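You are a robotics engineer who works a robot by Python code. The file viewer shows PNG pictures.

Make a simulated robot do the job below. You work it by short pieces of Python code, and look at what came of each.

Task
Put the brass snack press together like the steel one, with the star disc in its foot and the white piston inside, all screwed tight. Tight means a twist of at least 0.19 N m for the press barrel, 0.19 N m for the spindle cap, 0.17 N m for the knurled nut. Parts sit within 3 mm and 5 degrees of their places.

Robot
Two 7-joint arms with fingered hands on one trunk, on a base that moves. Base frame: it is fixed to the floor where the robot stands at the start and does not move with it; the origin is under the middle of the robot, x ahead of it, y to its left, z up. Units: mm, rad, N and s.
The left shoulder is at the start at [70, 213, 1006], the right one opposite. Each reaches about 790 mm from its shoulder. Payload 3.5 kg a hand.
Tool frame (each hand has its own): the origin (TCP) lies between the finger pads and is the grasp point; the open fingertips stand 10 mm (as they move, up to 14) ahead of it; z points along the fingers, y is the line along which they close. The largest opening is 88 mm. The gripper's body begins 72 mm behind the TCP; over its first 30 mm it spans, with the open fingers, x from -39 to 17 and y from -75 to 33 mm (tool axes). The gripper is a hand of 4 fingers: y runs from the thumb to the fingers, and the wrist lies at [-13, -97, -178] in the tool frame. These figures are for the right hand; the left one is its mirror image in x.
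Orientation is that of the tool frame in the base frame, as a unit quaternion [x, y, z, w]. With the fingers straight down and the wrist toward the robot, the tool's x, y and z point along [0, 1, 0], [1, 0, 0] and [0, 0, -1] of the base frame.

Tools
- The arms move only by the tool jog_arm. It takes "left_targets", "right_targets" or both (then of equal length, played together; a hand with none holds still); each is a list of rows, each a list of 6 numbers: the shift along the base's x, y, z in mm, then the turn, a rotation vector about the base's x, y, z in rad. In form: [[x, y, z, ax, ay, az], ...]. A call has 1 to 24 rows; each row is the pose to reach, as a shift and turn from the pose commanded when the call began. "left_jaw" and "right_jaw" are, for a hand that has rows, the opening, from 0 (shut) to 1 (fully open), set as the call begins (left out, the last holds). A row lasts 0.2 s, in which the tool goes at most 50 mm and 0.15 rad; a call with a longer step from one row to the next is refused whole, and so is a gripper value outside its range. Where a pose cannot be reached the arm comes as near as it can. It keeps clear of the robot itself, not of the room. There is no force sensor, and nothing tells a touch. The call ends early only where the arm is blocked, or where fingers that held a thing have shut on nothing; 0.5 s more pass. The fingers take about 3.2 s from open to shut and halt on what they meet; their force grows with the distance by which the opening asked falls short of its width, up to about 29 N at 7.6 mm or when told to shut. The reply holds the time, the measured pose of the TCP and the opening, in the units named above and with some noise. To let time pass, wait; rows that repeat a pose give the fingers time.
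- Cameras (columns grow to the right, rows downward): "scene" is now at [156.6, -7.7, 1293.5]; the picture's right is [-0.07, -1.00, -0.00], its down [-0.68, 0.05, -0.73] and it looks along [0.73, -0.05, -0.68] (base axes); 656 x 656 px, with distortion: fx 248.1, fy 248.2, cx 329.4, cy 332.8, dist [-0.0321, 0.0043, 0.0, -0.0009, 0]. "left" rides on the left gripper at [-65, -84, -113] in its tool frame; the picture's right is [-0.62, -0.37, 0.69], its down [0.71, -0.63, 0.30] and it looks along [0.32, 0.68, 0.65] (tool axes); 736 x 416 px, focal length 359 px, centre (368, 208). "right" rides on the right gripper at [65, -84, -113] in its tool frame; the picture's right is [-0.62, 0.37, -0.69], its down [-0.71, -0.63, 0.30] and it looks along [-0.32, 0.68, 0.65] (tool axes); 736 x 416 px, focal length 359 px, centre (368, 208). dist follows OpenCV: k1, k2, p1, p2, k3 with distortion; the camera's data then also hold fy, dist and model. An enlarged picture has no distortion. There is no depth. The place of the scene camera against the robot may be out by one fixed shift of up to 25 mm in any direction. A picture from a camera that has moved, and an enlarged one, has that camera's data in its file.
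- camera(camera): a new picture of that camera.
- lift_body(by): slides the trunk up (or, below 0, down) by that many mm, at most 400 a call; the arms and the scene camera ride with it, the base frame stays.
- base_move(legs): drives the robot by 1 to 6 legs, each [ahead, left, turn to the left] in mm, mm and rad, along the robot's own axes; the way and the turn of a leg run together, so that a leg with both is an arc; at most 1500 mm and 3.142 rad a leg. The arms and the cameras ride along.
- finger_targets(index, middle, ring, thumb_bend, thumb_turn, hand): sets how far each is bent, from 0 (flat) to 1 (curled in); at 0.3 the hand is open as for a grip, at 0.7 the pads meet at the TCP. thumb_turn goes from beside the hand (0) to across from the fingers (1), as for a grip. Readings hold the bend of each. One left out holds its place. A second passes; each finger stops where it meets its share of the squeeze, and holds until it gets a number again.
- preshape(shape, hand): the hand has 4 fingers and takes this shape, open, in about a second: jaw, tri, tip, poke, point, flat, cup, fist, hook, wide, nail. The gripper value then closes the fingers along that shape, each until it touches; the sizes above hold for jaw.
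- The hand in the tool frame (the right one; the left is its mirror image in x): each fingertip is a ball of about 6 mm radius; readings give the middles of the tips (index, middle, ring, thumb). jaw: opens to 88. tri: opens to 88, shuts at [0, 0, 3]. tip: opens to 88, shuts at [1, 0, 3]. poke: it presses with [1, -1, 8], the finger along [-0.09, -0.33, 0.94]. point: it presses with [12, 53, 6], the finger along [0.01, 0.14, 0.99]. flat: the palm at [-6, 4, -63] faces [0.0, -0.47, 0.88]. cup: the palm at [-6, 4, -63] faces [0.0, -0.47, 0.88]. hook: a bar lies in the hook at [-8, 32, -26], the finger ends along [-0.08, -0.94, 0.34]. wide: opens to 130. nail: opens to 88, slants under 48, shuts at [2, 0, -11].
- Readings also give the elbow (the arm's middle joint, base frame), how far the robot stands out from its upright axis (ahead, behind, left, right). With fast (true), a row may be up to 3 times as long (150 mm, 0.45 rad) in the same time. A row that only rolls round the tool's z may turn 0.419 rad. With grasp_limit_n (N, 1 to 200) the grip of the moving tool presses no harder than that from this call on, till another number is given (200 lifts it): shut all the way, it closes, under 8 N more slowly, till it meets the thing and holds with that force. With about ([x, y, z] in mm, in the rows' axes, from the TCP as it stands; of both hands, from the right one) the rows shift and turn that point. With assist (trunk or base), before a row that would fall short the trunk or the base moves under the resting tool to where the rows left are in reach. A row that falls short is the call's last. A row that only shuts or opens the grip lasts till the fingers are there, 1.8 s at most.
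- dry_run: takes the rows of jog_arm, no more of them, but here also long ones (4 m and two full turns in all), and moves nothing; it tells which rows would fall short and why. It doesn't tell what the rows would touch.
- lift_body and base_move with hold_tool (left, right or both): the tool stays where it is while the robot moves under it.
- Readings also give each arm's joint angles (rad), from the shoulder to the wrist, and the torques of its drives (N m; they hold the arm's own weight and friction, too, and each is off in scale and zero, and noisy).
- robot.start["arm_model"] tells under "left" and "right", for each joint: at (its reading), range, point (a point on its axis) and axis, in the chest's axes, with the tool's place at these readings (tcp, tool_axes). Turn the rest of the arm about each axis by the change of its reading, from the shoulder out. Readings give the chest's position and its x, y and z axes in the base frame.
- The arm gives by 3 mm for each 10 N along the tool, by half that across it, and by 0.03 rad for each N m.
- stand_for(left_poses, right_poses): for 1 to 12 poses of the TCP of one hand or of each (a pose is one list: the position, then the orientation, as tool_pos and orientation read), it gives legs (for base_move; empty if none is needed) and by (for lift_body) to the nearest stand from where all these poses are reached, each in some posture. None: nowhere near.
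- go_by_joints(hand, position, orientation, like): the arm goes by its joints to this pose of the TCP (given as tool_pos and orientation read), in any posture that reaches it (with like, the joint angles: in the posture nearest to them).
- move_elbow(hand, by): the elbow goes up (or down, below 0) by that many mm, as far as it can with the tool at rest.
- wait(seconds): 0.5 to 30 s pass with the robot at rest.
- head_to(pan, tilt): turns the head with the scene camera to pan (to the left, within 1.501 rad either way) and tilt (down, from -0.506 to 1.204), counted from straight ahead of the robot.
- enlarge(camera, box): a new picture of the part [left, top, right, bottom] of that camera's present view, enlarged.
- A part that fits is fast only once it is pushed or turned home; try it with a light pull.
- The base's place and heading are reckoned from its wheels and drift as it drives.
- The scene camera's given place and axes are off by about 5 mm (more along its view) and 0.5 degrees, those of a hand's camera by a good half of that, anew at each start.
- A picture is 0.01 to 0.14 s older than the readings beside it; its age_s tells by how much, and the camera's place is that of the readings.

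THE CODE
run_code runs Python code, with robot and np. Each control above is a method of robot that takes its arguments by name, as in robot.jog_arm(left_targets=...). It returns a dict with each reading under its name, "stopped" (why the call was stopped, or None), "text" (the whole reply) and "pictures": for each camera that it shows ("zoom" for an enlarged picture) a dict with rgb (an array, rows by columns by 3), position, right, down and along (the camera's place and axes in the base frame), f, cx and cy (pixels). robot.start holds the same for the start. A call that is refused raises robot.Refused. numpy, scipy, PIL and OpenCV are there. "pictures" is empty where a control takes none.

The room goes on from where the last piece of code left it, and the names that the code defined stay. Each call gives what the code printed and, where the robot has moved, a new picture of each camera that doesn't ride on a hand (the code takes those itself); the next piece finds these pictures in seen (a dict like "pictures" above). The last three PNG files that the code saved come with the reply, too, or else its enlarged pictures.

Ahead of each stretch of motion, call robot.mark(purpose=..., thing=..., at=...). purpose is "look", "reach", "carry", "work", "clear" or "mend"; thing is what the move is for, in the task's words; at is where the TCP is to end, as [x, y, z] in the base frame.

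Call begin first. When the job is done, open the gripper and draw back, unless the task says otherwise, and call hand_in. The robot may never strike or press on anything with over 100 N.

Request:
begin()

```text
The code runs in /workdir/runs/start0.
time: 0.0
left_tool_pos: [480.2, 227.3, 976.3]
left_orientation: [0.707, 0.707, 0.0, -0.001]
left_grip_width: 87.7
left_shape: jaw
left_bend: [0.3, 0.3, 0.3, 0.3, 0.97]
left_fingertips: [[-4.7, 48.8, 1.4], [8.9, 50.2, 3.0], [23.5, 50.1, 0.2], [-0.1, -49.7, 0.8]]
left_joint angles: [2.964, -0.316, -0.435, 2.075, -0.55, -0.29, 0.082]
left_joint torques: [8.79, 1.18, -2.25, -4.08, 0.35, 0.4, -0.15]
left_elbow: [145.0, 133.6, 1279.9]
right_tool_pos: [478.7, -178.1, 1039.2]
right_orientation: [0.707, 0.707, 0.0, 0.0]
right_grip_width: 87.5
right_shape: jaw
right_bend: [0.3, 0.3, 0.3, 0.3, 0.97]
right_fingertips: [[4.1, 49.4, 1.9], [-9.3, 50.6, 2.6], [-22.7, 50.7, 0.1], [0.0, -49.8, 1.2]]
right_joint angles: [2.965, 0.438, 0.642, 1.92, 0.84, -0.45, -0.239]
right_joint torques: [8.41, -1.93, 2.07, -4.21, -0.22, 0.48, -0.01]
right_elbow: [141.5, -321.8, 1273.8]
trunk travel left (down, up): [-569.0, 271.0]
robot x, y, heading: [0.4, 0.1, -0.001]
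stands out: [544.0, 265.0, 286.0, 395.0]
chest position: [1.5, -0.8, 1005.9]
chest axes: [[1.0, 0.0, -0.0023], [0.0, 1.0, 0.0004], [0.0023, -0.0004, 1.0]]
head pan, tilt: [-0.07, 0.747]
at 0 s; pictures: scene
```

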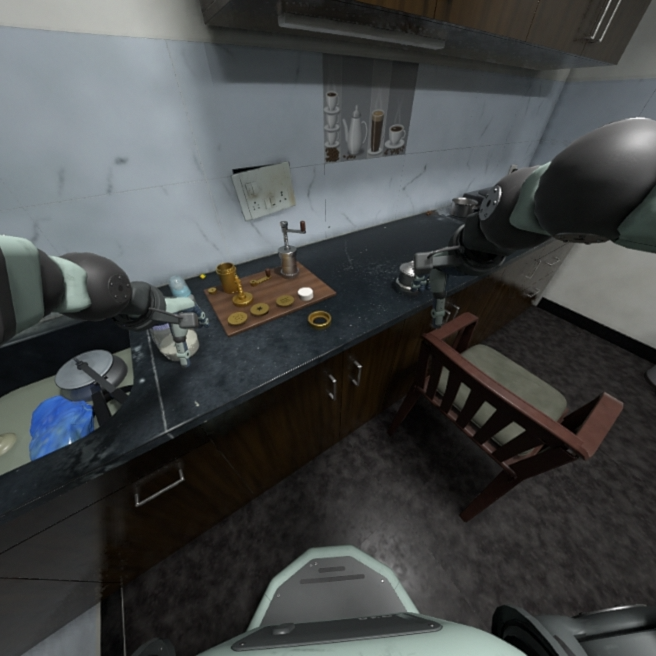

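```python
print(robot.start.keys())
print(robot.start['arm_model'])
r=robot.enlarge(camera='scene',box=[195,205,345,355])
z=r['pictures']['zoom']
print({k:v for k,v in z.items() if k!='rgb'}, z['rgb'].shape)
print({k:v for k,v in robot.start['pictures']['scene'].items() if k!='rgb'})
```

```text
dict_keys(['stopped', 'text', 'time', 'left_tool_pos', 'left_orientation', 'left_grip_width', 'left_shape', 'left_bend', 'left_fingertips', 'left_joint angles', 'left_joint torques', 'left_elbow', 'right_tool_pos', 'right_orientation', 'right_grip_width', 'right_shape', 'right_bend', 'right_fingertips', 'right_joint angles', 'right_joint torques', 'right_elbow', 'trunk travel left (down, up)', 'robot x, y, heading', 'stands out', 'chest position', 'chest axes', 'head pan, tilt', 'pictures', 'arm_model'])
{'left': {'at': [2.96409, -0.31556, -0.43511, 2.07502, -0.54978, -0.29025, 0.08168], 'range': [[-1.15192, 2.96706], [-0.40143, 2.56563], [-2.56563, 2.56563], [0.03491, 2.51327], [-1.46608, 1.46608], [-2.00713, 2.00713], [-3.00197, 3.00197]], 'point': [[67.7, 145.8, 0.3], [67.7, 213.3, 0.2], [82.4, 185.8, 83.1], [143.1, 133.4, 275.6], [320.0, 242.1, 193.0], [378.3, 240.4, 150.3], [411.6, 240.4, 106.5]], 'axis': [[0.0, -1.0, 0.0004], [-0.9847, 0.0001, 0.1744], [-0.1658, 0.31, -0.9362], [-0.366, 0.8621, 0.3503], [0.5875, -0.0778, 0.8055], [-0.0649, -0.9967, -0.049], [-0.6047, 0.0003, 0.7965]], 'slides': [False, False, False, False, False, False, False], 'tcp': [475.9, 227.7, -27.2], 'tool_axes': [[0.0, 1.0, -0.0003], [1.0, 0.0, 0.0036], [0.0036, -0.0003, -1.0]]}, 'right': {'at': [2.96444, 0.43808, 0.64176, 1.91986, 0.84003, -0.45047, -0.23876], 'range': [[-1.15192, 2.96706], [-0.40143, 2.56563], [-2.56563, 2.56563], [0.03491, 2.51327], [-1.46608, 1.46608], [-2.00713, 2.00713], [-3.00197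, 3.00197]], 'point': [[67.7, -145.0, 0.4], [67.7, -212.5, 0.4], [81.6, -250.0, 79.4], [138.3, -321.9, 266.8], [312.3, -183.1, 247.5], [376.1, -190.5, 214.2], [409.3, -190.6, 170.4]], 'axis': [[0.0, -1.0, 0.0004], [0.9848, -0.0001, -0.1739], [0.1575, -0.4239, 0.8919], [-0.5304, 0.7256, 0.4385], [-0.4329, 0.213, -0.8759], [-0.1888, -0.9716, -0.1429], [0.605, -0.0004, -0.7962]], 'slides': [False, False, False, False, False, False, False], 'tcp': [473.7, -178.0, 36.8], 'tool_axes': [[0.0004, 1.0, -0.0002], [1.0, -0.0004, 0.004], [0.004, -0.0002, -1.0]]}}
{'position': array([ 156.6,   -7.7, 1293.5]), 'right': array([-6.920e-02, -9.976e-01, -2.000e-04]), 'down': array([-0.6801,  0.0474, -0.7316]), 'along': array([ 0.7298, -0.0505, -0.6818]), 'f': 1069.1, 'cx': 587.9, 'cy': 559.4, 'age_s': 0.037} (656, 656, 3)
{'position': array([ 156.6,   -7.7, 1293.5]), 'right': array([-6.920e-02, -9.976e-01, -2.000e-04]), 'down': array([-0.6801,  0.0474, -0.7316]), 'along': array([ 0.7298, -0.0505, -0.6818]), 'f': 248.1, 'cx': 329.4, 'cy': 332.8, 'fy': 248.2, 'dist': array([-0.0321,  0.0043,  0.    , -0.0009,  0.    ]), 'model': 'radial', 'age_s': 0.037}
at 0 s; pictures: 002_zoom.png
```

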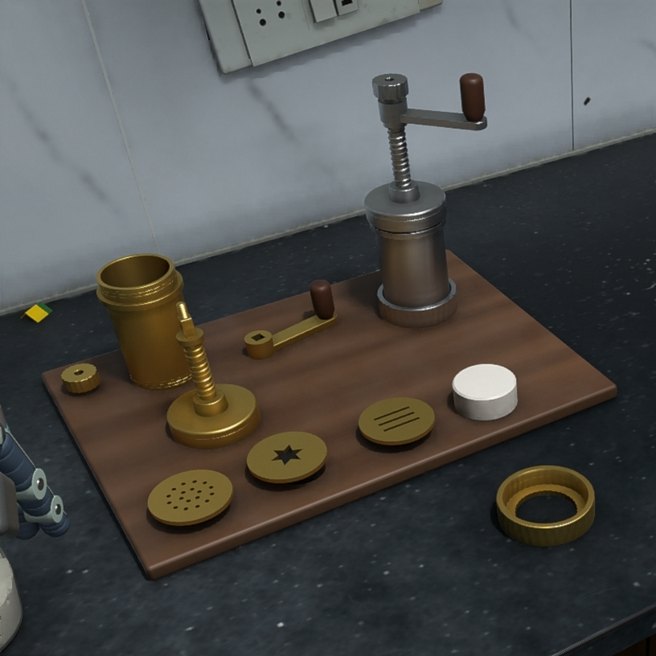

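```python
from PIL import Image
import cv2
def save(p,name):
    Image.fromarray(p['rgb'] if isinstance(p,dict) else p).save(name)
Z={}
for n,b in dict(a=[202,255,262,315],b=[262,215,332,285],c=[275,278,335,338]).items():
    Z[n]=robot.enlarge(camera='scene',box=b)['pictures']['zoom']
    save(Z[n],n+'.png')
```

```text
at 0 s; pictures: a.png, b.png, c.png
```

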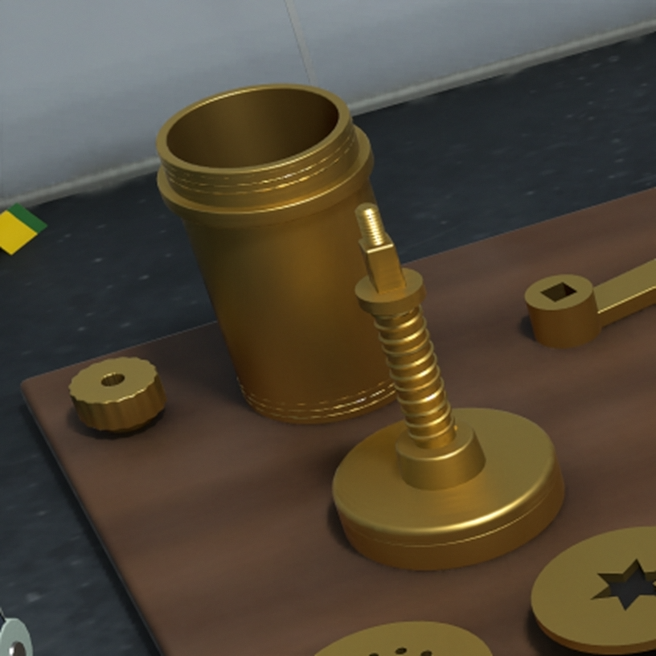

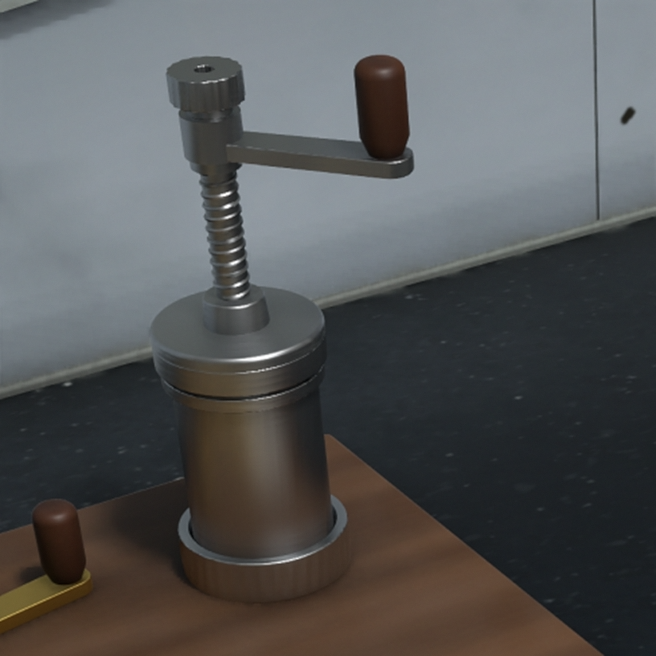

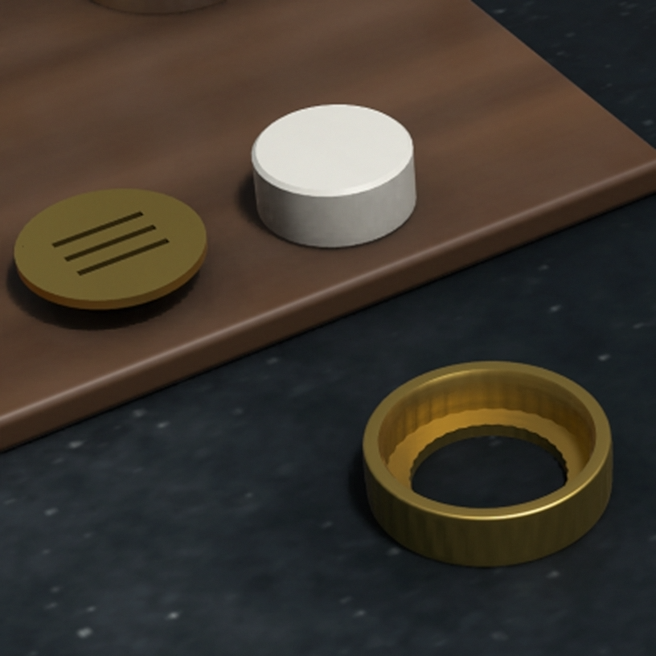

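```python
L0=robot.camera(camera='left')['pictures']['left']
R0=robot.camera(camera='right')['pictures']['right']
save(L0,'a.png');save(R0,'b.png')
for p in (L0,R0): print({k:v for k,v in p.items() if k!='rgb'})
Z['d']=robot.enlarge(camera='scene',box=[222,285,282,345])['pictures']['zoom'];save(Z['d'],'c.png')
Z['all']=z
S0=robot.start['pictures']['scene']
```

```text
{'position': array([ 396.9,  160.9, 1090.8]), 'right': array([-0.37  , -0.6185, -0.6933]), 'down': array([-0.6314,  0.7148, -0.3006]), 'along': array([ 0.6815,  0.3265, -0.655 ]), 'f': 358.6, 'cx': 368.0, 'cy': 208.0, 'age_s': 0.05}
{'position': array([ 396.1, -113.9, 1152. ]), 'right': array([ 0.3688, -0.6199,  0.6926]), 'down': array([-0.6306, -0.7143, -0.3036]), 'along': array([ 0.6829, -0.3248, -0.6543]), 'f': 358.6, 'cx': 368.0, 'cy': 208.0, 'age_s': 0.033}
at 0 s; pictures: a.png, b.png, c.png
```

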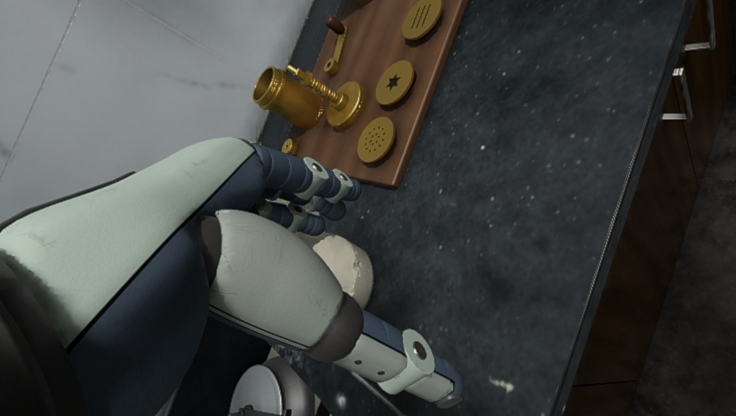

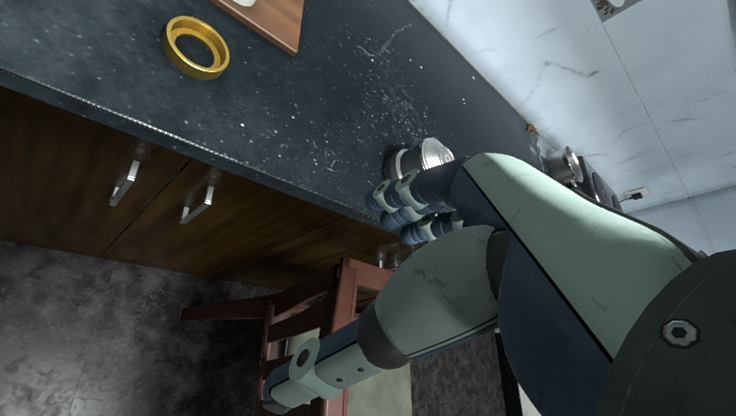

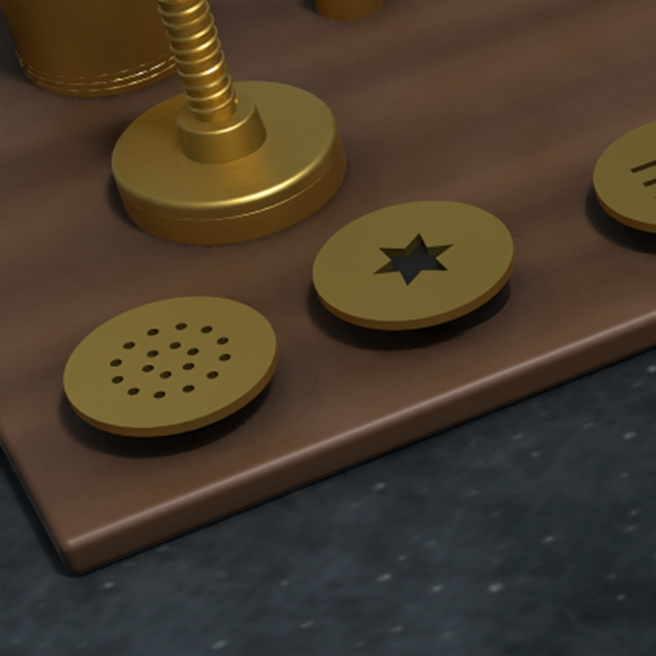

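```python
ZL=robot.enlarge(camera='left',box=[245,0,455,200])['pictures']['zoom']
ZR=robot.enlarge(camera='right',box=[150,0,320,100])['pictures']['zoom']
save(ZL,'a.png');save(ZR,'b.png')
for p in (ZL,ZR): print({k:v for k,v in p.items() if k!='rgb'},p['rgb'].shape)
```

```text
{'position': array([ 396.9,  160.9, 1090.8]), 'right': array([-0.37  , -0.6185, -0.6933]), 'down': array([-0.6314,  0.7148, -0.3006]), 'along': array([ 0.6815,  0.3265, -0.655 ]), 'f': 745.8, 'cx': 405.4, 'cy': 432.6, 'age_s': 0.05} (416, 736, 3)
{'position': array([ 396.1, -113.9, 1152. ]), 'right': array([ 0.3688, -0.6199,  0.6926]), 'down': array([-0.6306, -0.7143, -0.3036]), 'along': array([ 0.6829, -0.3248, -0.6543]), 'f': 1491.6, 'cx': 921.3, 'cy': 865.3, 'age_s': 0.033} (416, 736, 3)
at 0 s; pictures: a.png, b.png
```

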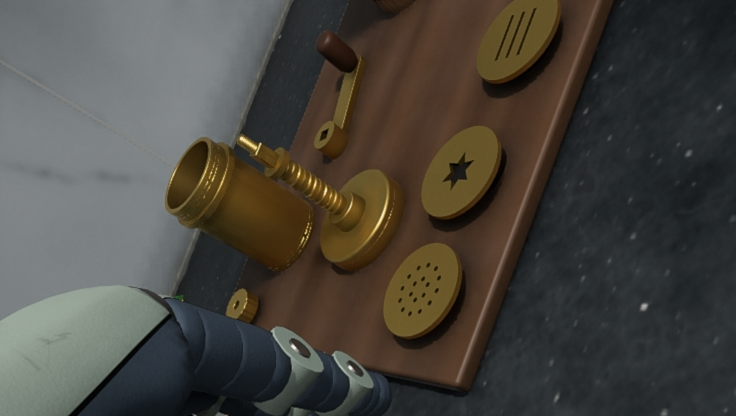

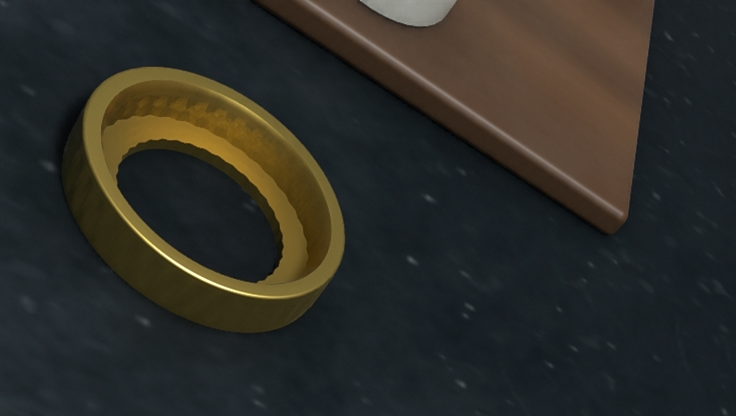

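```python
from scipy.spatial.transform import Rotation as Rot
from scipy.optimize import least_squares
np.set_printoptions(precision=3,suppress=True,linewidth=160)
def ray(p,u,v):
    if 'dist' in p:
        K=np.array([[p['f'],0,p['cx']],[0,p.get('fy',p['f']),p['cy']],[0,0,1]])
        x,y=cv2.undistortPoints(np.array([[[u,v]]],float),K,np.array(p['dist']))[0,0]
    else:
        x=(u-p['cx'])/p['f'];y=(v-p['cy'])/p['f']
    d=np.array(p['along'])+x*np.array(p['right'])+y*np.array(p['down'])
    return np.array(p['position'],float),d/np.linalg.norm(d)
def onz(p,u,v,z):
    o,d=ray(p,u,v);return o+d*(z-o[2])/d[2]
def proj(p,X):
    X=np.atleast_2d(X)-p['position']
    x=X@p['right']/(X@p['along']);y=X@p['down']/(X@p['along'])
    if 'dist' in p:
        k1,k2,p1,p2,k3=p['dist'];r2=x*x+y*y;s=1+k1*r2+k2*r2*r2
        x,y=x*s+2*p1*x*y+p2*(r2+2*x*x),y*s+p1*(r2+2*y*y)+2*p2*x*y
    return np.c_[p['f']*x+p['cx'],p.get('fy',p['f'])*y+p['cy']]
def tri(*obs):
    A=np.zeros((3,3));b=np.zeros(3);rs=[ray(*o) for o in obs]
    for o,d in rs:
        M=np.eye(3)-np.outer(d,d);A+=M;b+=M@o
    X=np.linalg.solve(A,b)
    return X,[round(float(np.linalg.norm(np.cross(X-o,d))),1) for o,d in rs]
print('star',tri((Z['d'],413,260),(ZL,459,171)))
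print('dots',tri((Z['d'],170,361),(ZL,421,290)))
print('lines',tri((Z['c'],111,243),(ZL,517,35)))
print('nut',tri((Z['a'],113,379),(ZL,236,305)))
print('crank',tri((Z['a'],559,292),(ZL,324,135)))
print('spindle tip',tri((Z['a'],366,208),(ZL,240,140)))
print('barrel top',tri((Z['a'],254,129),(ZL,188,175)))
print('corner',tri((Z['d'],68,546),(ZL,464,386)))
print('ring',tri((Z['c'],487,440),(ZR,213,182)))
print('corner R',tri((Z['all'],616,386),(ZR,624,220)))
```

```text
star (array([818.254, 175.606, 800.496]), [1.8, 1.8])
dots (array([809.145, 252.676, 771.999]), [1.0, 1.0])
lines (array([841.206,  92.591, 813.06 ]), [1.3, 1.3])
nut (array([917.726, 358.997, 820.254]), [8.7, 8.7])
crank (array([977.048, 222.675, 811.947]), [5.7, 5.7])
spindle tip (array([860.247, 240.416, 910.454]), [6.4, 6.4])
barrel top (array([920.871, 289.805, 904.674]), [7.8, 7.8])
corner (array([740.531, 274.109, 753.56 ]), [4.4, 4.4])
ring (array([655.137, -17.107, 879.466]), [1.5, 1.5])
corner R (array([755.807, -69.217, 886.803]), [3.6, 3.6])
at 0 s; pictures: none, as the robot has not moved
```

```python
obs={'star':[(Z['d'],413,260),(ZL,459,171)],'dots':[(Z['d'],170,361),(ZL,421,290)],'lines':[(Z['c'],111,243),(ZL,517,35)],
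'nut':[(Z['a'],113,379),(ZL,236,305)],'crank':[(Z['a'],559,292),(ZL,324,135)],'tip':[(Z['a'],366,208),(ZL,240,140)],'barrel':[(Z['a'],254,129),(ZL,188,175)],
'cL':[(Z['d'],68,546),(ZL,464,386)],'ring':[(Z['c'],487,440),(ZR,213,182)],'cR':[(Z['all'],616,386),(ZR,624,220)]}
names=list(obs)
def adj(p,dp,dr):
    q=dict(p);q['position']=p['position']+dp;R=Rot.from_rotvec(dr)
    for k in('right','down','along'):q[k]=R.apply(p[k])
    return q
def res(x):
    c=x[:18].reshape(3,6);X=dict(zip(names,x[18:].reshape(-1,3)));r=[]
    for n in names:
        for p,u,v in obs[n]:
            i=1 if p is ZL else 2 if p is ZR else 0
            r+=list((proj(adj(p,c[i,:3],c[i,3:]),X[n])[0]-[u,v])/p['f']/0.0015)
    r+=list(c[0,:3]/14)+list(c[0,3:]/.007)+list(c[1:,:3].ravel()/2.5)+list(c[1:,3:].ravel()/.005)
    r+=[(X['star'][2]-X['dots'][2])*3,(X['star'][2]-X['lines'][2])*3,(X['cL'][2]-X['cR'][2])*2,(X['star'][2]-X['cL'][2]-12)/3,(X['nut'][2]-X['cL'][2]-16)/4,(X['crank'][2]-X['cL'][2]-15)/4,(X['ring'][2]-X['cL'][2]-7)/4]
    return np.array(r)
x0=np.r_[np.zeros(18),np.ravel([onz(*obs[n][0],860) for n in names])]
s=least_squares(res,x0)
print(s.cost,s.x[:18].reshape(3,6))
sd=np.sqrt(np.diag(np.linalg.inv(s.jac.T@s.jac)));print(sd[:6])
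for n,X,e in zip(names,s.x[18:].reshape(-1,3),sd[18:].reshape(-1,3)):print(n,X,e)
```

```text
4.634398098517938 [[-6.287  9.888 -3.055  0.006 -0.001  0.003]
 [-0.71  -0.657 -1.753 -0.002  0.005 -0.003]
 [ 0.91   0.342  1.85   0.001 -0.005  0.   ]]
[5.413 4.587 5.629 0.006 0.006 0.005]
star [745.53  171.355 847.296] [6.835 3.226 5.409]
dots [706.454 228.323 847.303] [6.227 3.94  5.417]
lines [781.098  99.591 847.273] [7.4   2.69  5.409]
nut [852.524 338.815 852.662] [11.581  6.829  6.771]
crank [895.326 214.19  850.393] [11.128  4.25   6.241]
tip [803.252 232.722 932.331] [9.808 4.204 4.705]
barrel [870.49  281.182 921.883] [12.345  5.521  5.435]
cL [647.508 244.109 835.978] [5.179 4.106 5.67 ]
ring [694.31   -2.994 841.799] [6.103 2.662 5.838]
cR [826.1   -60.968 835.99 ] [8.191 3.038 5.689]
at 0 s; pictures: none, as the robot has not moved
```

```python
c0=s.x[:6]
A=lambda p:adj(p,c0[:3],c0[3:])
Sa=A(S0)
for n,(u,v,zz) in dict(e1=(165,432,822),e2=(300,367,822),e3=(420,305,822),e0=(10,510,822),w1=(190,277,822),w2=(400,219,822),chairleg=(466,519,0),chairleg2=(393,430,0),chairtop1=(424,338,800),chairtop2=(580,452,800),plinth=(250,503,0),plinth2=(380,418,0),basefront=(335,546,250),basefl=(272,580,250),basefr=(395,575,250),bowl=(178,343,850),bottle=(178,283,900),pot=(408,275,850),cab=(205,25,1450),cab2=(560,62,1450),handle=(333,385,700)).items():
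    X=onz(Sa,u,v,zz);print(n,X, Rot.from_euler('z',-0.53).apply(X))
Za=A(Z['all'])
for n,(u,v,zz) in dict(piston=(485,381,856),steel=(416,300,846),knob=(322,316,843),bl=(43,374,836),br=(450,251,836)).items():
    X=onz(Za,u,v,zz);print(n,X, Rot.from_euler('z',-0.53).apply(X))
big=cv2.resize(S0['rgb'],None,fx=2,fy=2,interpolation=cv2.INTER_CUBIC);save((255*(big/255.)**0.6).astype(np.uint8),'a.png')
```

```text
e1 [390.08 313.84 822.  ] [495.22   73.585 822.   ]
e2 [536.651  50.847 822.   ] [ 488.731 -227.424  822.   ]
e3 [ 759.83  -321.862  822.   ] [ 492.875 -661.824  822.   ]
e0 [268.944 516.918 822.   ] [493.366 310.04  822.   ]
w1 [995.231 469.964 822.   ] [1096.275  -97.634  822.   ]
w2 [1545.265 -479.347  822.   ] [ 1090.94  -1194.767   822.   ]
chairleg [ 324.89 -587.28    0.  ] [ -16.572 -670.953    0.   ]
chairleg2 [ 741.424 -372.402   -0.   ] [ 451.444 -696.126   -0.   ]
chairtop1 [ 634.656 -296.229  800.   ] [ 397.832 -576.428  800.   ]
chairtop2 [ 300.074 -494.632  800.   ] [   8.853 -578.47   800.   ]
plinth [451.801 344.045   0.   ] [563.744  68.444   0.   ]
plinth2 [ 815.664 -317.14     0.   ] [ 543.436 -685.976    0.   ]
basefront [253.86 -16.46 250.  ] [ 210.711 -142.536  250.   ]
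basefl [185.552 179.819 250.   ] [251.     61.346 250.   ]
basefr [ 171.132 -193.231  250.   ] [  49.97  -253.234  250.   ]
bowl [612.754 358.786 850.   ] [710.066  -0.204 850.   ]
bottle [821.743 416.745 900.   ] [919.685 -55.848 900.   ]
pot [ 897.093 -319.178  850.   ] [ 612.663 -728.899  850.   ]
cab [1114.257  243.815 1450.   ] [1084.645 -352.929 1450.   ]
cab2 [ 1641.433 -1112.965  1450.   ] [  853.599 -1790.073  1450.   ]
handle [564.596 -31.732 700.   ] [ 471.096 -312.801  700.   ]
piston [811.46   36.124 856.   ] [ 718.395 -379.052  856.   ]
steel [951.129  94.323 846.   ] [ 868.324 -399.445  846.   ]
knob [936.461 170.209 843.   ] [ 894.032 -326.555  843.   ]
bl [877.625 378.003 836.   ] [ 948.315 -117.525  836.   ]
br [1055.384   70.148  836.   ] [ 946.055 -473.008  836.   ]
at 0 s; pictures: a.png
```

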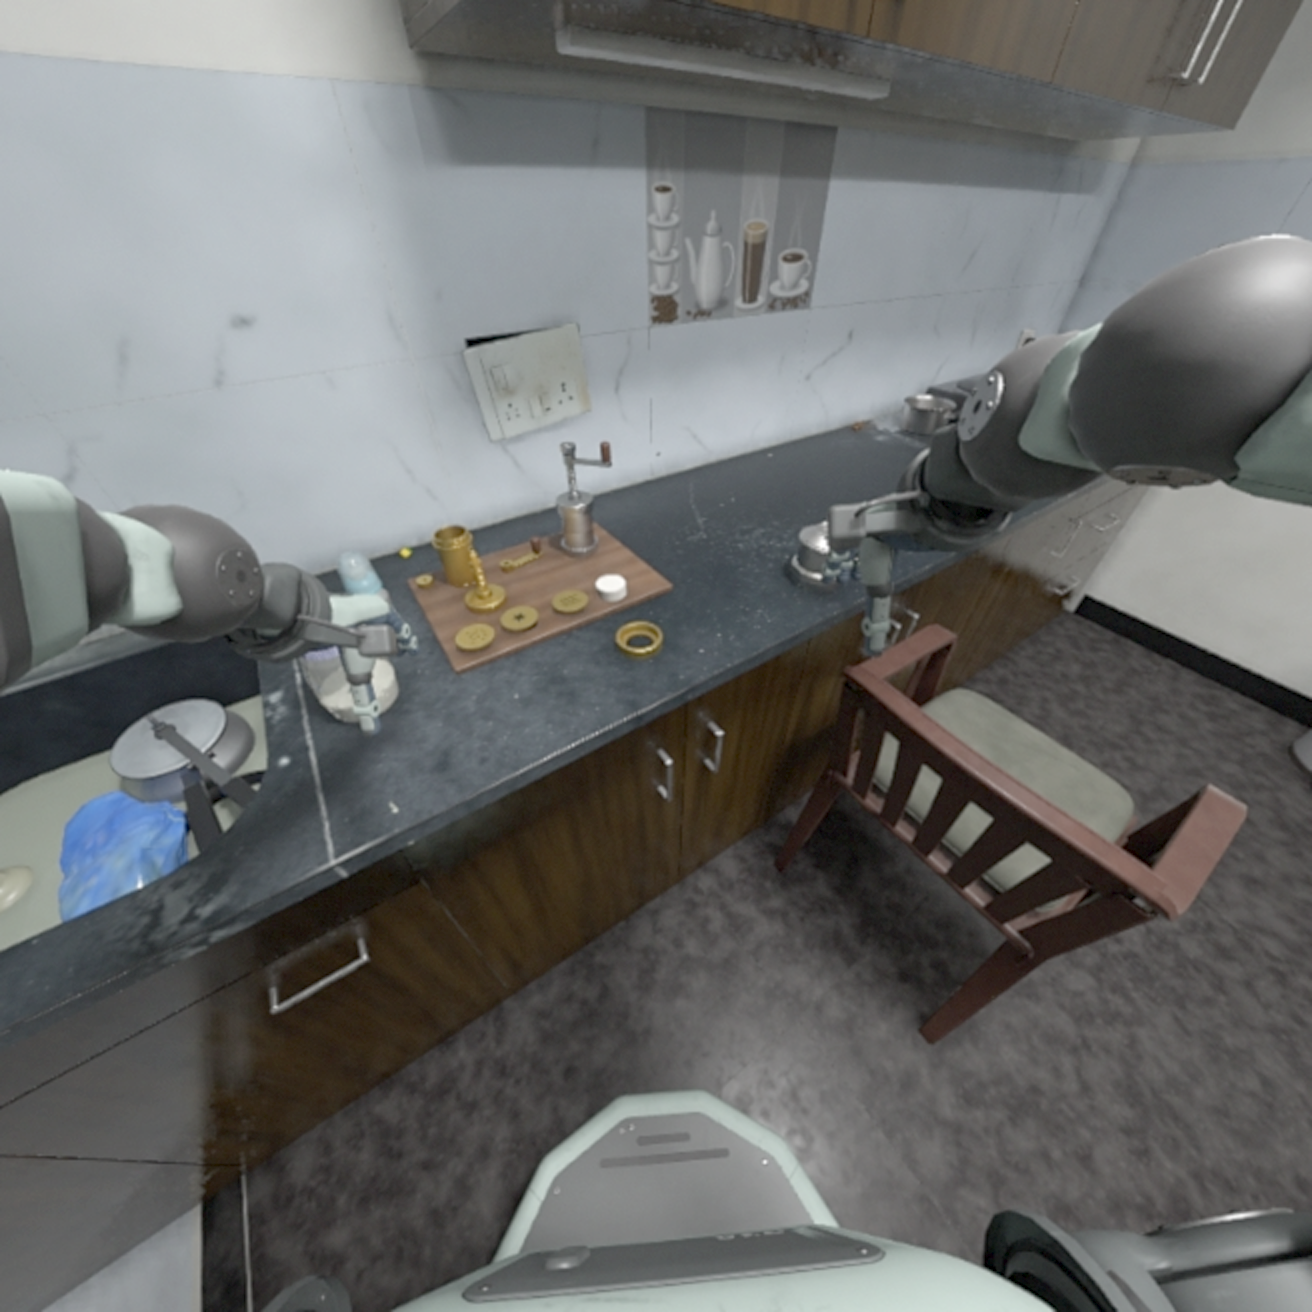

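```python
AM=robot.start['arm_model']
def rod(a,t):
    K=np.array([[0,-a[2],a[1]],[a[2],0,-a[0]],[-a[1],a[0],0]]);return np.eye(3)+np.sin(t)*K+(1-np.cos(t))*K@K
MM={h:dict(at=np.array(AM[h]['at']),lo=np.array(AM[h]['range'])[:,0],hi=np.array(AM[h]['range'])[:,1],P=np.array(AM[h]['point']),A=np.array(AM[h]['axis'])/np.linalg.norm(AM[h]['axis'],axis=1)[:,None],t=np.array(AM[h]['tcp']),R=Rot.from_matrix(np.array(AM[h]['tool_axes']).T).as_matrix()) for h in AM}
def fk(h,q):
    m=MM[h];R=np.eye(3);t=np.zeros(3);Ps=[];As=[]
    for i in range(7):
        Ps.append(R@m['P'][i]+t);As.append(R@m['A'][i])
        Ri=rod(m['A'][i],q[i]-m['at'][i]);t=R@(m['P'][i]-Ri@m['P'][i])+t;R=R@Ri
    return R@m['t']+t,R@m['R'],np.array(Ps),np.array(As)
def ik(h,p,R,q0,it=60,mar=0.03):
    m=MM[h];q=np.clip(q0,m['lo']+mar,m['hi']-mar)
    for k in range(it):
        t,Rt,Ps,As=fk(h,q)
        e=np.r_[(p-t)/300,cv2.Rodrigues(R@Rt.T)[0].ravel()]
        n=np.linalg.norm(e)
        if n<1e-3:return q,n
        J=np.r_[np.cross(As,t-Ps).T/300,As.T]
        if n>.4:e=e*.4/n
        for _ in range(3):
            dq=J.T@np.linalg.solve(J@J.T+1e-3*np.eye(6),e)
            bad=((q<=m['lo']+mar+1e-6)&(dq<0))|((q>=m['hi']-mar-1e-6)&(dq>0))
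            if not bad.any():break
            J[:,bad]=0
        q=np.clip(q+dq,m['lo']+mar,m['hi']-mar)
    return q,n
RD=np.array([[0,1,0],[1,0,0],[0,0,-1.]]).T
Rz=lambda a:rod([0,0,1],a)
Rx=lambda a:rod([1,0,0],a)
Ry=lambda a:rod([0,1,0],a)
rng=np.random.default_rng(0)
def yawrange(h,p,q0,y0=-0.8):
    q,n=ik(h,p,Rz(y0)@RD,q0,150)
    if n>2e-3:return None
    out=[]
    for sg in(1,-1):
        qq=q;y=y0
        while abs(y-y0)<4:
            q2,n=ik(h,p,Rz(y+sg*.15)@RD,qq,25)
            if n>2e-3:break
            qq=q2;y+=sg*.15
        out.append(round(y,2))
    return out,fk(h,q)[2][3].round()
import time;t0=time.time()
for H in(1006,1130,1260):
  for x,y in((420,0),(420,-80),(480,-40),(420,100)):
    print(H,x,y,[yawrange('left',np.array([x,y,zz-H]),MM['left']['at']) for zz in(900,1010)])
print(time.time()-t0)
```

```text
1006 420 0 [([-0.8, -4.1], array([151., 103., 262.])), None]
1006 420 -80 [([0.4, -3.5], array([157.,  95., 257.])), None]
1006 480 -40 [([0.55, -3.2], array([198., 101., 242.])), ([0.55, -2.6], array([160., 104., 260.]))]
1006 420 100 [([-0.65, -3.8], array([173., 117., 260.])), None]
1130 420 0 [([0.85, -3.8], array([243., 101., 212.])), ([-0.8, -4.1], array([160., 102., 259.]))]
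1130 420 -80 [([0.25, -3.2], array([248.,  93., 203.])), ([0.4, -3.35], array([166.,  95., 253.]))]
1130 480 -40 [([0.55, -3.2], array([267., 100., 188.])), ([0.55, -3.2], array([205., 101., 238.]))]
1130 420 100 [([3.25, -3.5], array([266., 144., 209.])), ([-0.5, -3.65], array([182., 123., 259.]))]
1260 420 0 [([0.7, -3.65], array([322., 103., 106.])), ([0.85, -3.65], array([258., 101., 198.]))]
1260 420 -80 [([0.25, -2.75], array([323.,  95.,  94.])), ([0.25, -3.05], array([262.,  93., 189.]))]
1260 480 -40 [([0.55, -2.75], array([327., 101.,  89.])), ([0.55, -3.2], array([278., 100., 176.]))]
1260 420 100 [([3.25, -3.35], array([342., 160.,  99.])), ([3.25, -3.5], array([281., 146., 195.]))]
0.6423254013061523
at 0 s; pictures: none, as the robot has not moved
```

```python
robot.mark(purpose='reach',thing='star disc',at=[745,171,847])
r=robot.base_move(legs=[[225,0,0]])
print(r['text'])
L1=robot.camera(camera='left')['pictures']['left']
R1=robot.camera(camera='right')['pictures']['right']
save(L1,'a.png');save(R1,'b.png')
```

```text
time: 2.5
left_tool_pos: [701.5, 227.9, 976.7]
left_orientation: [0.707, 0.707, 0.0, -0.001]
left_grip_width: 87.7
left_shape: jaw
left_bend: [0.3, 0.3, 0.3, 0.3, 0.97]
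left_fingertips: [[-4.7, 48.8, 1.4], [8.9, 50.2, 3.0], [23.5, 50.1, 0.2], [-0.1, -49.7, 0.8]]
left_joint angles: [2.965, -0.316, -0.436, 2.075, -0.55, -0.291, 0.08]
left_joint torques: [8.87, 0.68, -2.48, -3.74, 0.34, 0.45, -0.16]
left_elbow: [370.2, 131.1, 1279.9]
right_tool_pos: [699.1, -177.6, 1041.5]
right_orientation: [0.706, 0.708, -0.001, -0.001]
right_grip_width: 87.9
right_shape: jaw
right_bend: [0.3, 0.3, 0.3, 0.3, 0.97]
right_fingertips: [[4.1, 49.4, 1.9], [-9.3, 50.6, 2.6], [-22.7, 50.7, 0.1], [0.0, -49.8, 1.2]]
right_joint angles: [2.965, 0.438, 0.642, 1.918, 0.84, -0.452, -0.239]
right_joint torques: [8.7, -1.32, 2.17, -3.91, -0.2, 0.47, 0.0]
right_elbow: [362.3, -322.3, 1271.9]
trunk travel left (down, up): [-569.0, 271.0]
robot x, y, heading: [222.9, 5.4, 0.002]
stands out: [544.0, 265.0, 286.0, 395.0]
chest position: [223.9, 0.4, 1005.0]
chest axes: [[1.0, 0.0015, -0.002], [-0.0015, 1.0, 0.0004], [0.002, -0.0004, 1.0]]
head pan, tilt: [-0.07, 0.747]
at 2 s; pictures: scene, a.png, b.png
```

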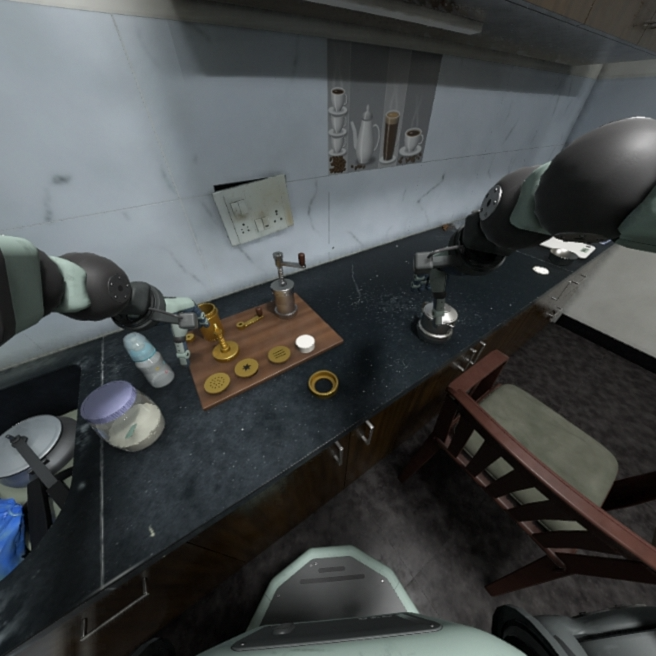

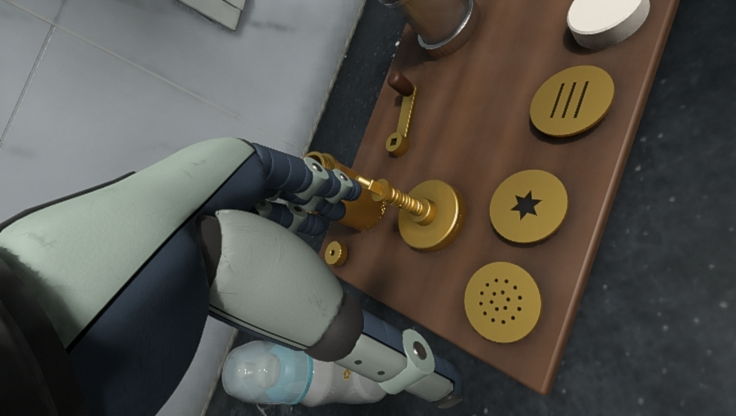

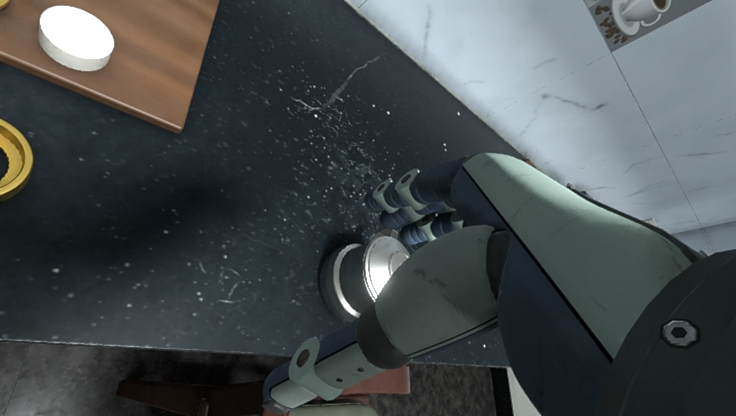

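```python
def zoom(cam,box):
    r=robot.enlarge(camera=cam,box=[int(round(b)) for b in box]);p=r['pictures']['zoom'];p['cam']=cam;return p
r=robot.camera(camera='left');print(r.keys());print(r['text'])
for i in range(4):
    p=robot.camera(camera='left')['pictures']['left'];print(p['position'],p['along'])
for i in range(3):
    p=robot.camera(camera='scene')['pictures']['scene'];print(p['position'],p['along'])
S1=p
V={}
V['s1a']=zoom('scene',[180,295,270,385]);V['s1b']=zoom('scene',[260,315,350,405]);V['s1c']=zoom('scene',[235,245,325,335])
for k,n in zip(['s1a','s1b','s1c'],'abc'):save(V[k],n+'.png')
```

```text
dict_keys(['stopped', 'text', 'taken', 'pictures'])
taken
[ 616.9  163.1 1090.3] [ 0.682  0.326 -0.654]
[ 616.9  163.1 1090.3] [ 0.682  0.326 -0.654]
[ 616.9  163.1 1090.3] [ 0.682  0.326 -0.654]
[ 616.9  163.1 1090.3] [ 0.682  0.326 -0.654]
[ 377.5   -7.  1293.5] [ 0.73  -0.049 -0.681]
[ 377.5   -7.  1293.5] [ 0.73  -0.049 -0.681]
[ 377.5   -7.  1293.5] [ 0.73  -0.049 -0.681]
at 2 s; pictures: a.png, b.png, c.png
```

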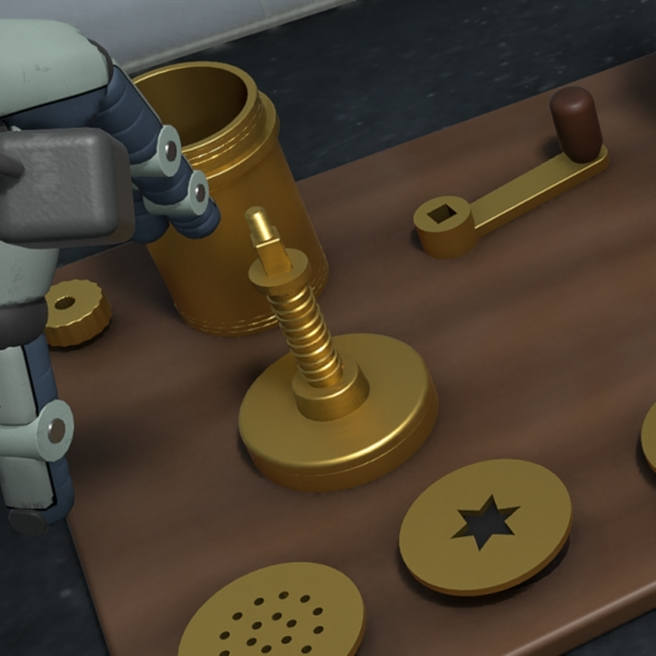

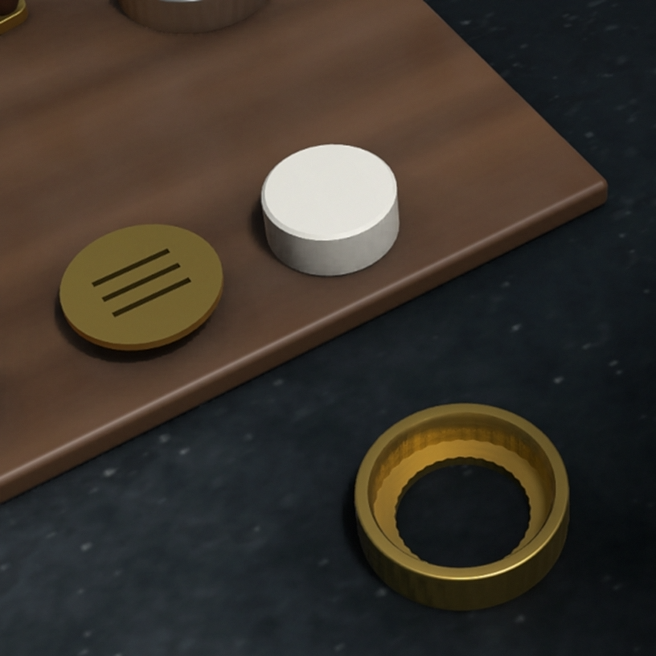

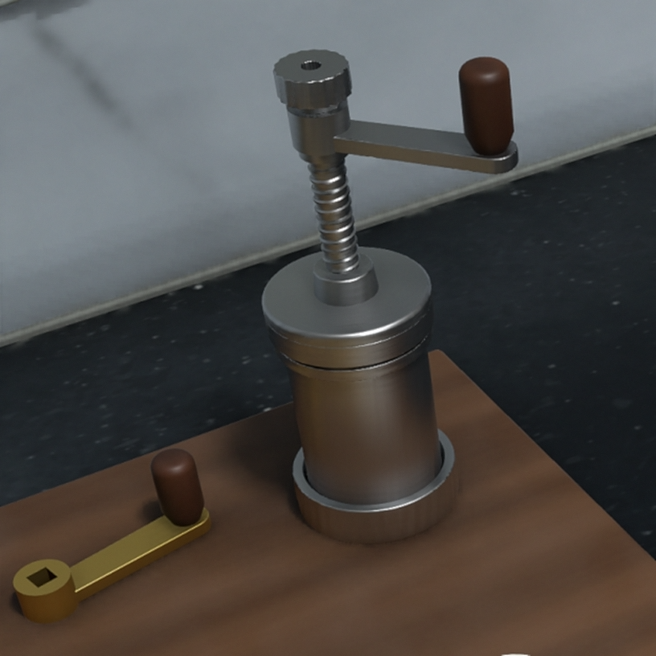

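```python
V['l1a']=zoom('left',[300,130,600,290]);V['l1b']=zoom('left',[370,0,670,165]);V['r1a']=zoom('right',[0,0,350,205])
for k,n in zip(['l1a','l1b','r1a'],'abc'):save(V[k],n+'.png')
V['l1crank']=zoom('left',[330,68,480,160]);V['l1nut']=zoom('left',[290,225,390,281]);V['l1star']=zoom('left',[450,160,610,250])
```

```text
at 2 s; pictures: a.png, b.png, c.png
```

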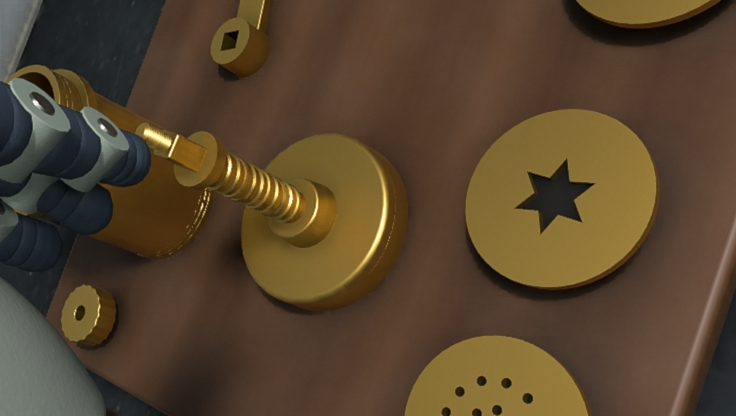

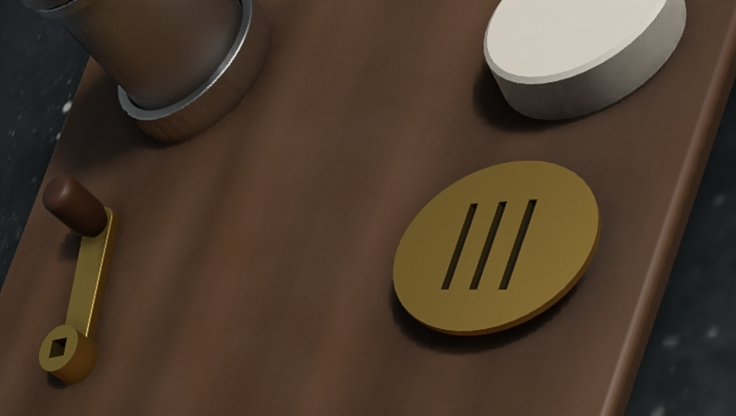

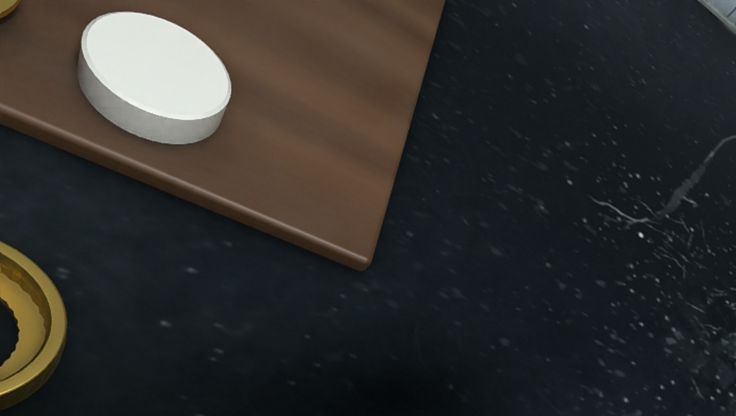

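```python
def Rhold(n,az):
    # n: up vector in tool frame; az: base azimuth of tool y
    n=np.array(n,float);n/=np.linalg.norm(n)
    a=np.array([0,1.,0])-n[1]*n;a/=np.linalg.norm(a);b=np.cross(n,a)
    return Rz(az)@np.array([a,b,n])
def track(h,q,p1,R1,N=20):
    p0,R0,_,_=fk(h,q);rv=Rot.from_matrix(R1@R0.T).as_rotvec()
    for t in np.linspace(0,1,N)[1:]:
        q,n=ik(h,p0+t*(p1-p0),Rot.from_rotvec(rv*t).as_matrix()@R0,q,40)
    return q,n
for H in(1006,1070,1130,1180):
    C=np.array([222,1,H]);print('H',H)
    for az in(0.6,0.9,1.2):
        q,n=track('right',MM['right']['at'],np.array([694,0,842])-C,Rhold([.85,.17,-.5],az));print(' hold',az,q,round(n,3),fk('right',q)[2][3]+C)
    for nm,p,y in(('crank',[895,214,845],.7),('nut',[852,339,848],0),('barrel',[870,281,915],-.4),('cap',[803,233,915],-.4),('star',[745,171,848],.53),('star',[745,171,848],-1)):
        q,n=track('left',MM['left']['at'],np.array(p)-C,Rz(y)@RD);print(' ',nm,q,round(n,3))
    print([yawrange('left',np.array([694,0,zz])-C,MM['left']['at']) for zz in(910,990,1020,1060)])
```

```text
H 1006
 hold 0.6 [ 1.82   0.701  0.827  1.762 -0.311 -0.397 -0.509] 0.0 [ 526.353 -385.454 1046.987]
 hold 0.9 [ 1.718  0.586  0.939  1.472 -0.281 -0.824 -0.541] 0.0 [ 548.075 -355.323 1028.023]
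 hold 1.2 [ 1.613  0.416  1.061  1.138 -0.196 -1.247 -0.627] 0.0 [ 570.149 -307.697 1004.79 ]
  crank [ 2.137 -0.336 -0.346  1.148  0.023 -0.591  0.879] 0.0
  nut [ 2.27   0.074 -0.478  1.381 -0.486 -0.224  0.014] 0.0
  barrel [ 2.296  0.137 -0.381  1.129 -0.693 -0.504 -0.152] 0.0
  cap [ 2.52  -0.052 -0.424  1.601 -0.685 -0.297 -0.209] 0.001
  star [ 2.637 -0.371  0.059  1.965  0.173 -0.17   0.768] 0.001
  star [ 2.416 -0.025 -0.366  1.71  -0.915 -0.297 -0.743] 0.001
[([0.85, -3.65], array([186., 105., 250.])), ([-0.8, -2.9], array([156., 107., 263.])), None, None]
H 1070
 hold 0.6 [ 1.655  0.647  0.805  1.657 -0.394 -0.402 -0.593] 0.0 [ 538.506 -372.754 1071.797]
 hold 0.9 [ 1.571  0.532  0.915  1.361 -0.338 -0.832 -0.616] 0.0 [ 555.61  -341.547 1053.456]
 hold 1.2 [ 1.478  0.354  1.028  1.006 -0.233 -1.268 -0.703] 0.0 [ 572.597 -290.458 1029.891]
  crank [ 2.008 -0.332 -0.331  1.133  0.082 -0.49   0.895] 0.0
  nut [ 2.135  0.087 -0.455  1.374 -0.463 -0.097  0.   ] 0.0
  barrel [ 2.194  0.125 -0.391  1.185 -0.672 -0.356 -0.206] 0.0
  cap [ 2.399 -0.048 -0.409  1.648 -0.653 -0.144 -0.273] 0.001
  star [ 2.454 -0.371  0.07   1.953  0.245 -0.019  0.82 ] 0.0
  star [ 2.265 -0.013 -0.346  1.704 -0.878 -0.176 -0.828] 0.0
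[([0.85, -3.8], array([221., 104., 229.])), ([0.85, -3.5], array([178., 105., 253.])), ([0.85, -3.05], array([166., 106., 259.])), ([-0.8, -2.9], array([154., 107., 263.]))]
H 1130
 hold 0.6 [ 1.488  0.584  0.804  1.51  -0.47  -0.432 -0.645] 0.0 [ 544.834 -356.952 1089.694]
 hold 0.9 [ 1.414  0.466  0.917  1.2   -0.389 -0.871 -0.667] 0.0 [ 557.65  -323.603 1070.898]
 hold 1.2 [ 1.325  0.264  1.029  0.793 -0.256 -1.334 -0.769] 0.001 [ 568.776 -264.661 1045.585]
  crank [ 1.861 -0.317 -0.327  1.063  0.136 -0.425  0.908] 0.0
  nut [ 1.99   0.106 -0.427  1.32  -0.439 -0.003  0.   ] 0.0
  barrel [ 2.074  0.126 -0.384  1.183 -0.652 -0.243 -0.241] 0.0
  cap [ 2.262 -0.038 -0.394  1.646 -0.632 -0.015 -0.313] 0.001
  star [ 2.263 -0.371  0.065  1.899  0.31   0.096  0.864] 0.0
  star [ 2.104 -0.001 -0.331  1.65  -0.861 -0.076 -0.878] 0.0
[([0.85, -3.8], array([258., 104., 200.])), ([0.85, -3.8], array([209., 104., 237.])), ([0.85, -3.8], array([193., 105., 246.])), ([0.85, -3.35], array([174., 106., 255.]))]
H 1180
 hold 0.6 [ 1.339  0.521  0.819  1.345 -0.53  -0.479 -0.665] 0.0 [ 544.643 -340.189 1100.731]
 hold 0.9 [ 1.265  0.393  0.944  1.008 -0.426 -0.937 -0.696] 0.0 [ 553.31  -302.921 1080.128]
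 hold 1.2 [ 1.155  0.118  1.069  0.444 -0.229 -1.482 -0.85 ] 0.0 [ 555.203 -221.078 1048.806]
  crank [ 1.718 -0.297 -0.332  0.955  0.179 -0.397  0.914] 0.0
  nut [ 1.855  0.124 -0.401  1.237 -0.418  0.053  0.01 ] 0.0
  barrel [ 1.956  0.134 -0.37   1.141 -0.636 -0.168 -0.256] 0.0
  cap [ 2.135 -0.025 -0.378  1.609 -0.615  0.076 -0.333] 0.0
  star [ 2.096 -0.371  0.046  1.822  0.357  0.169  0.893] 0.0
  star [ 1.959  0.011 -0.318  1.571 -0.848 -0.009 -0.901] 0.0
[([0.85, -3.65], array([287., 104., 167.])), ([0.85, -3.8], array([239., 104., 216.])), ([0.85, -3.8], array([221., 104., 229.])), ([0.85, -3.8], array([198., 105., 243.]))]
at 2 s; pictures: none, as the robot has not moved
```

```python
r=robot.lift_body(by=120,hold_tool='both')
print(r['text'])
last=r
S2=robot.camera(camera='scene')['pictures']['scene'];print(S2['position'],S2['along'])
L2=robot.camera(camera='left')['pictures']['left'];print(L2['position'],L2['along'])
def zat(cam,X,half,ref=None):
    p=ref or robot.camera(camera=cam)['pictures'][cam]
    p['cam']=cam
    u,v=proj(cal(p),X)[0];H,W=p['rgb'].shape[:2]
    hw=half*W/H
    u=np.clip(u,hw,W-hw);v=np.clip(v,half,H-half)
    return zoom(cam,[u-hw,v-half,u+hw,v+half])
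cal=lambda p:A(p) if p['cam']=='scene' else p
V['s2a']=zat('scene',[810,215,870],42);V['s2b']=zat('scene',[750,20,840],42)
save(V['s2a'],'a.png');save(V['s2b'],'b.png')
```

```text
time: 4.9
left_tool_pos: [701.7, 228.6, 975.0]
left_orientation: [0.707, 0.707, 0.0, -0.001]
left_grip_width: 87.7
left_shape: jaw
left_bend: [0.3, 0.3, 0.3, 0.3, 0.97]
left_fingertips: [[-4.7, 48.8, 1.4], [8.9, 50.2, 3.0], [23.5, 50.1, 0.2], [-0.1, -49.7, 0.8]]
left_joint angles: [2.693, -0.298, -0.389, 2.213, -0.483, 0.112, 0.017]
left_joint torques: [11.03, 0.63, -2.43, -2.74, 0.21, 0.34, -0.16]
left_elbow: [438.1, 138.4, 1369.2]
right_tool_pos: [700.2, -177.8, 1041.2]
right_orientation: [0.706, 0.708, -0.001, -0.001]
right_grip_width: 87.9
right_shape: jaw
right_bend: [0.3, 0.3, 0.3, 0.3, 0.97]
right_fingertips: [[4.1, 49.4, 1.9], [-9.3, 50.6, 2.6], [-22.7, 50.7, 0.1], [0.0, -49.8, 1.2]]
right_joint angles: [2.777, 0.48, 0.59, 2.159, 0.744, -0.077, -0.11]
right_joint torques: [10.33, -2.28, 2.56, -3.8, -0.12, 0.39, -0.01]
right_elbow: [412.3, -333.6, 1365.3]
trunk travel left (down, up): [-689.0, 151.0]
robot x, y, heading: [222.9, 5.4, 0.002]
stands out: [545.0, 265.0, 282.0, 408.0]
chest position: [224.6, 0.6, 1123.2]
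chest axes: [[1.0, 0.0015, -0.0026], [-0.0015, 1.0, 0.0004], [0.0026, -0.0004, 1.0]]
head pan, tilt: [-0.07, 0.747]
[ 378.6   -7.  1411.4] [ 0.73  -0.049 -0.682]
[ 616.1  163.1 1089.1] [ 0.682  0.327 -0.655]
at 5 s; pictures: scene, a.png, b.png
```

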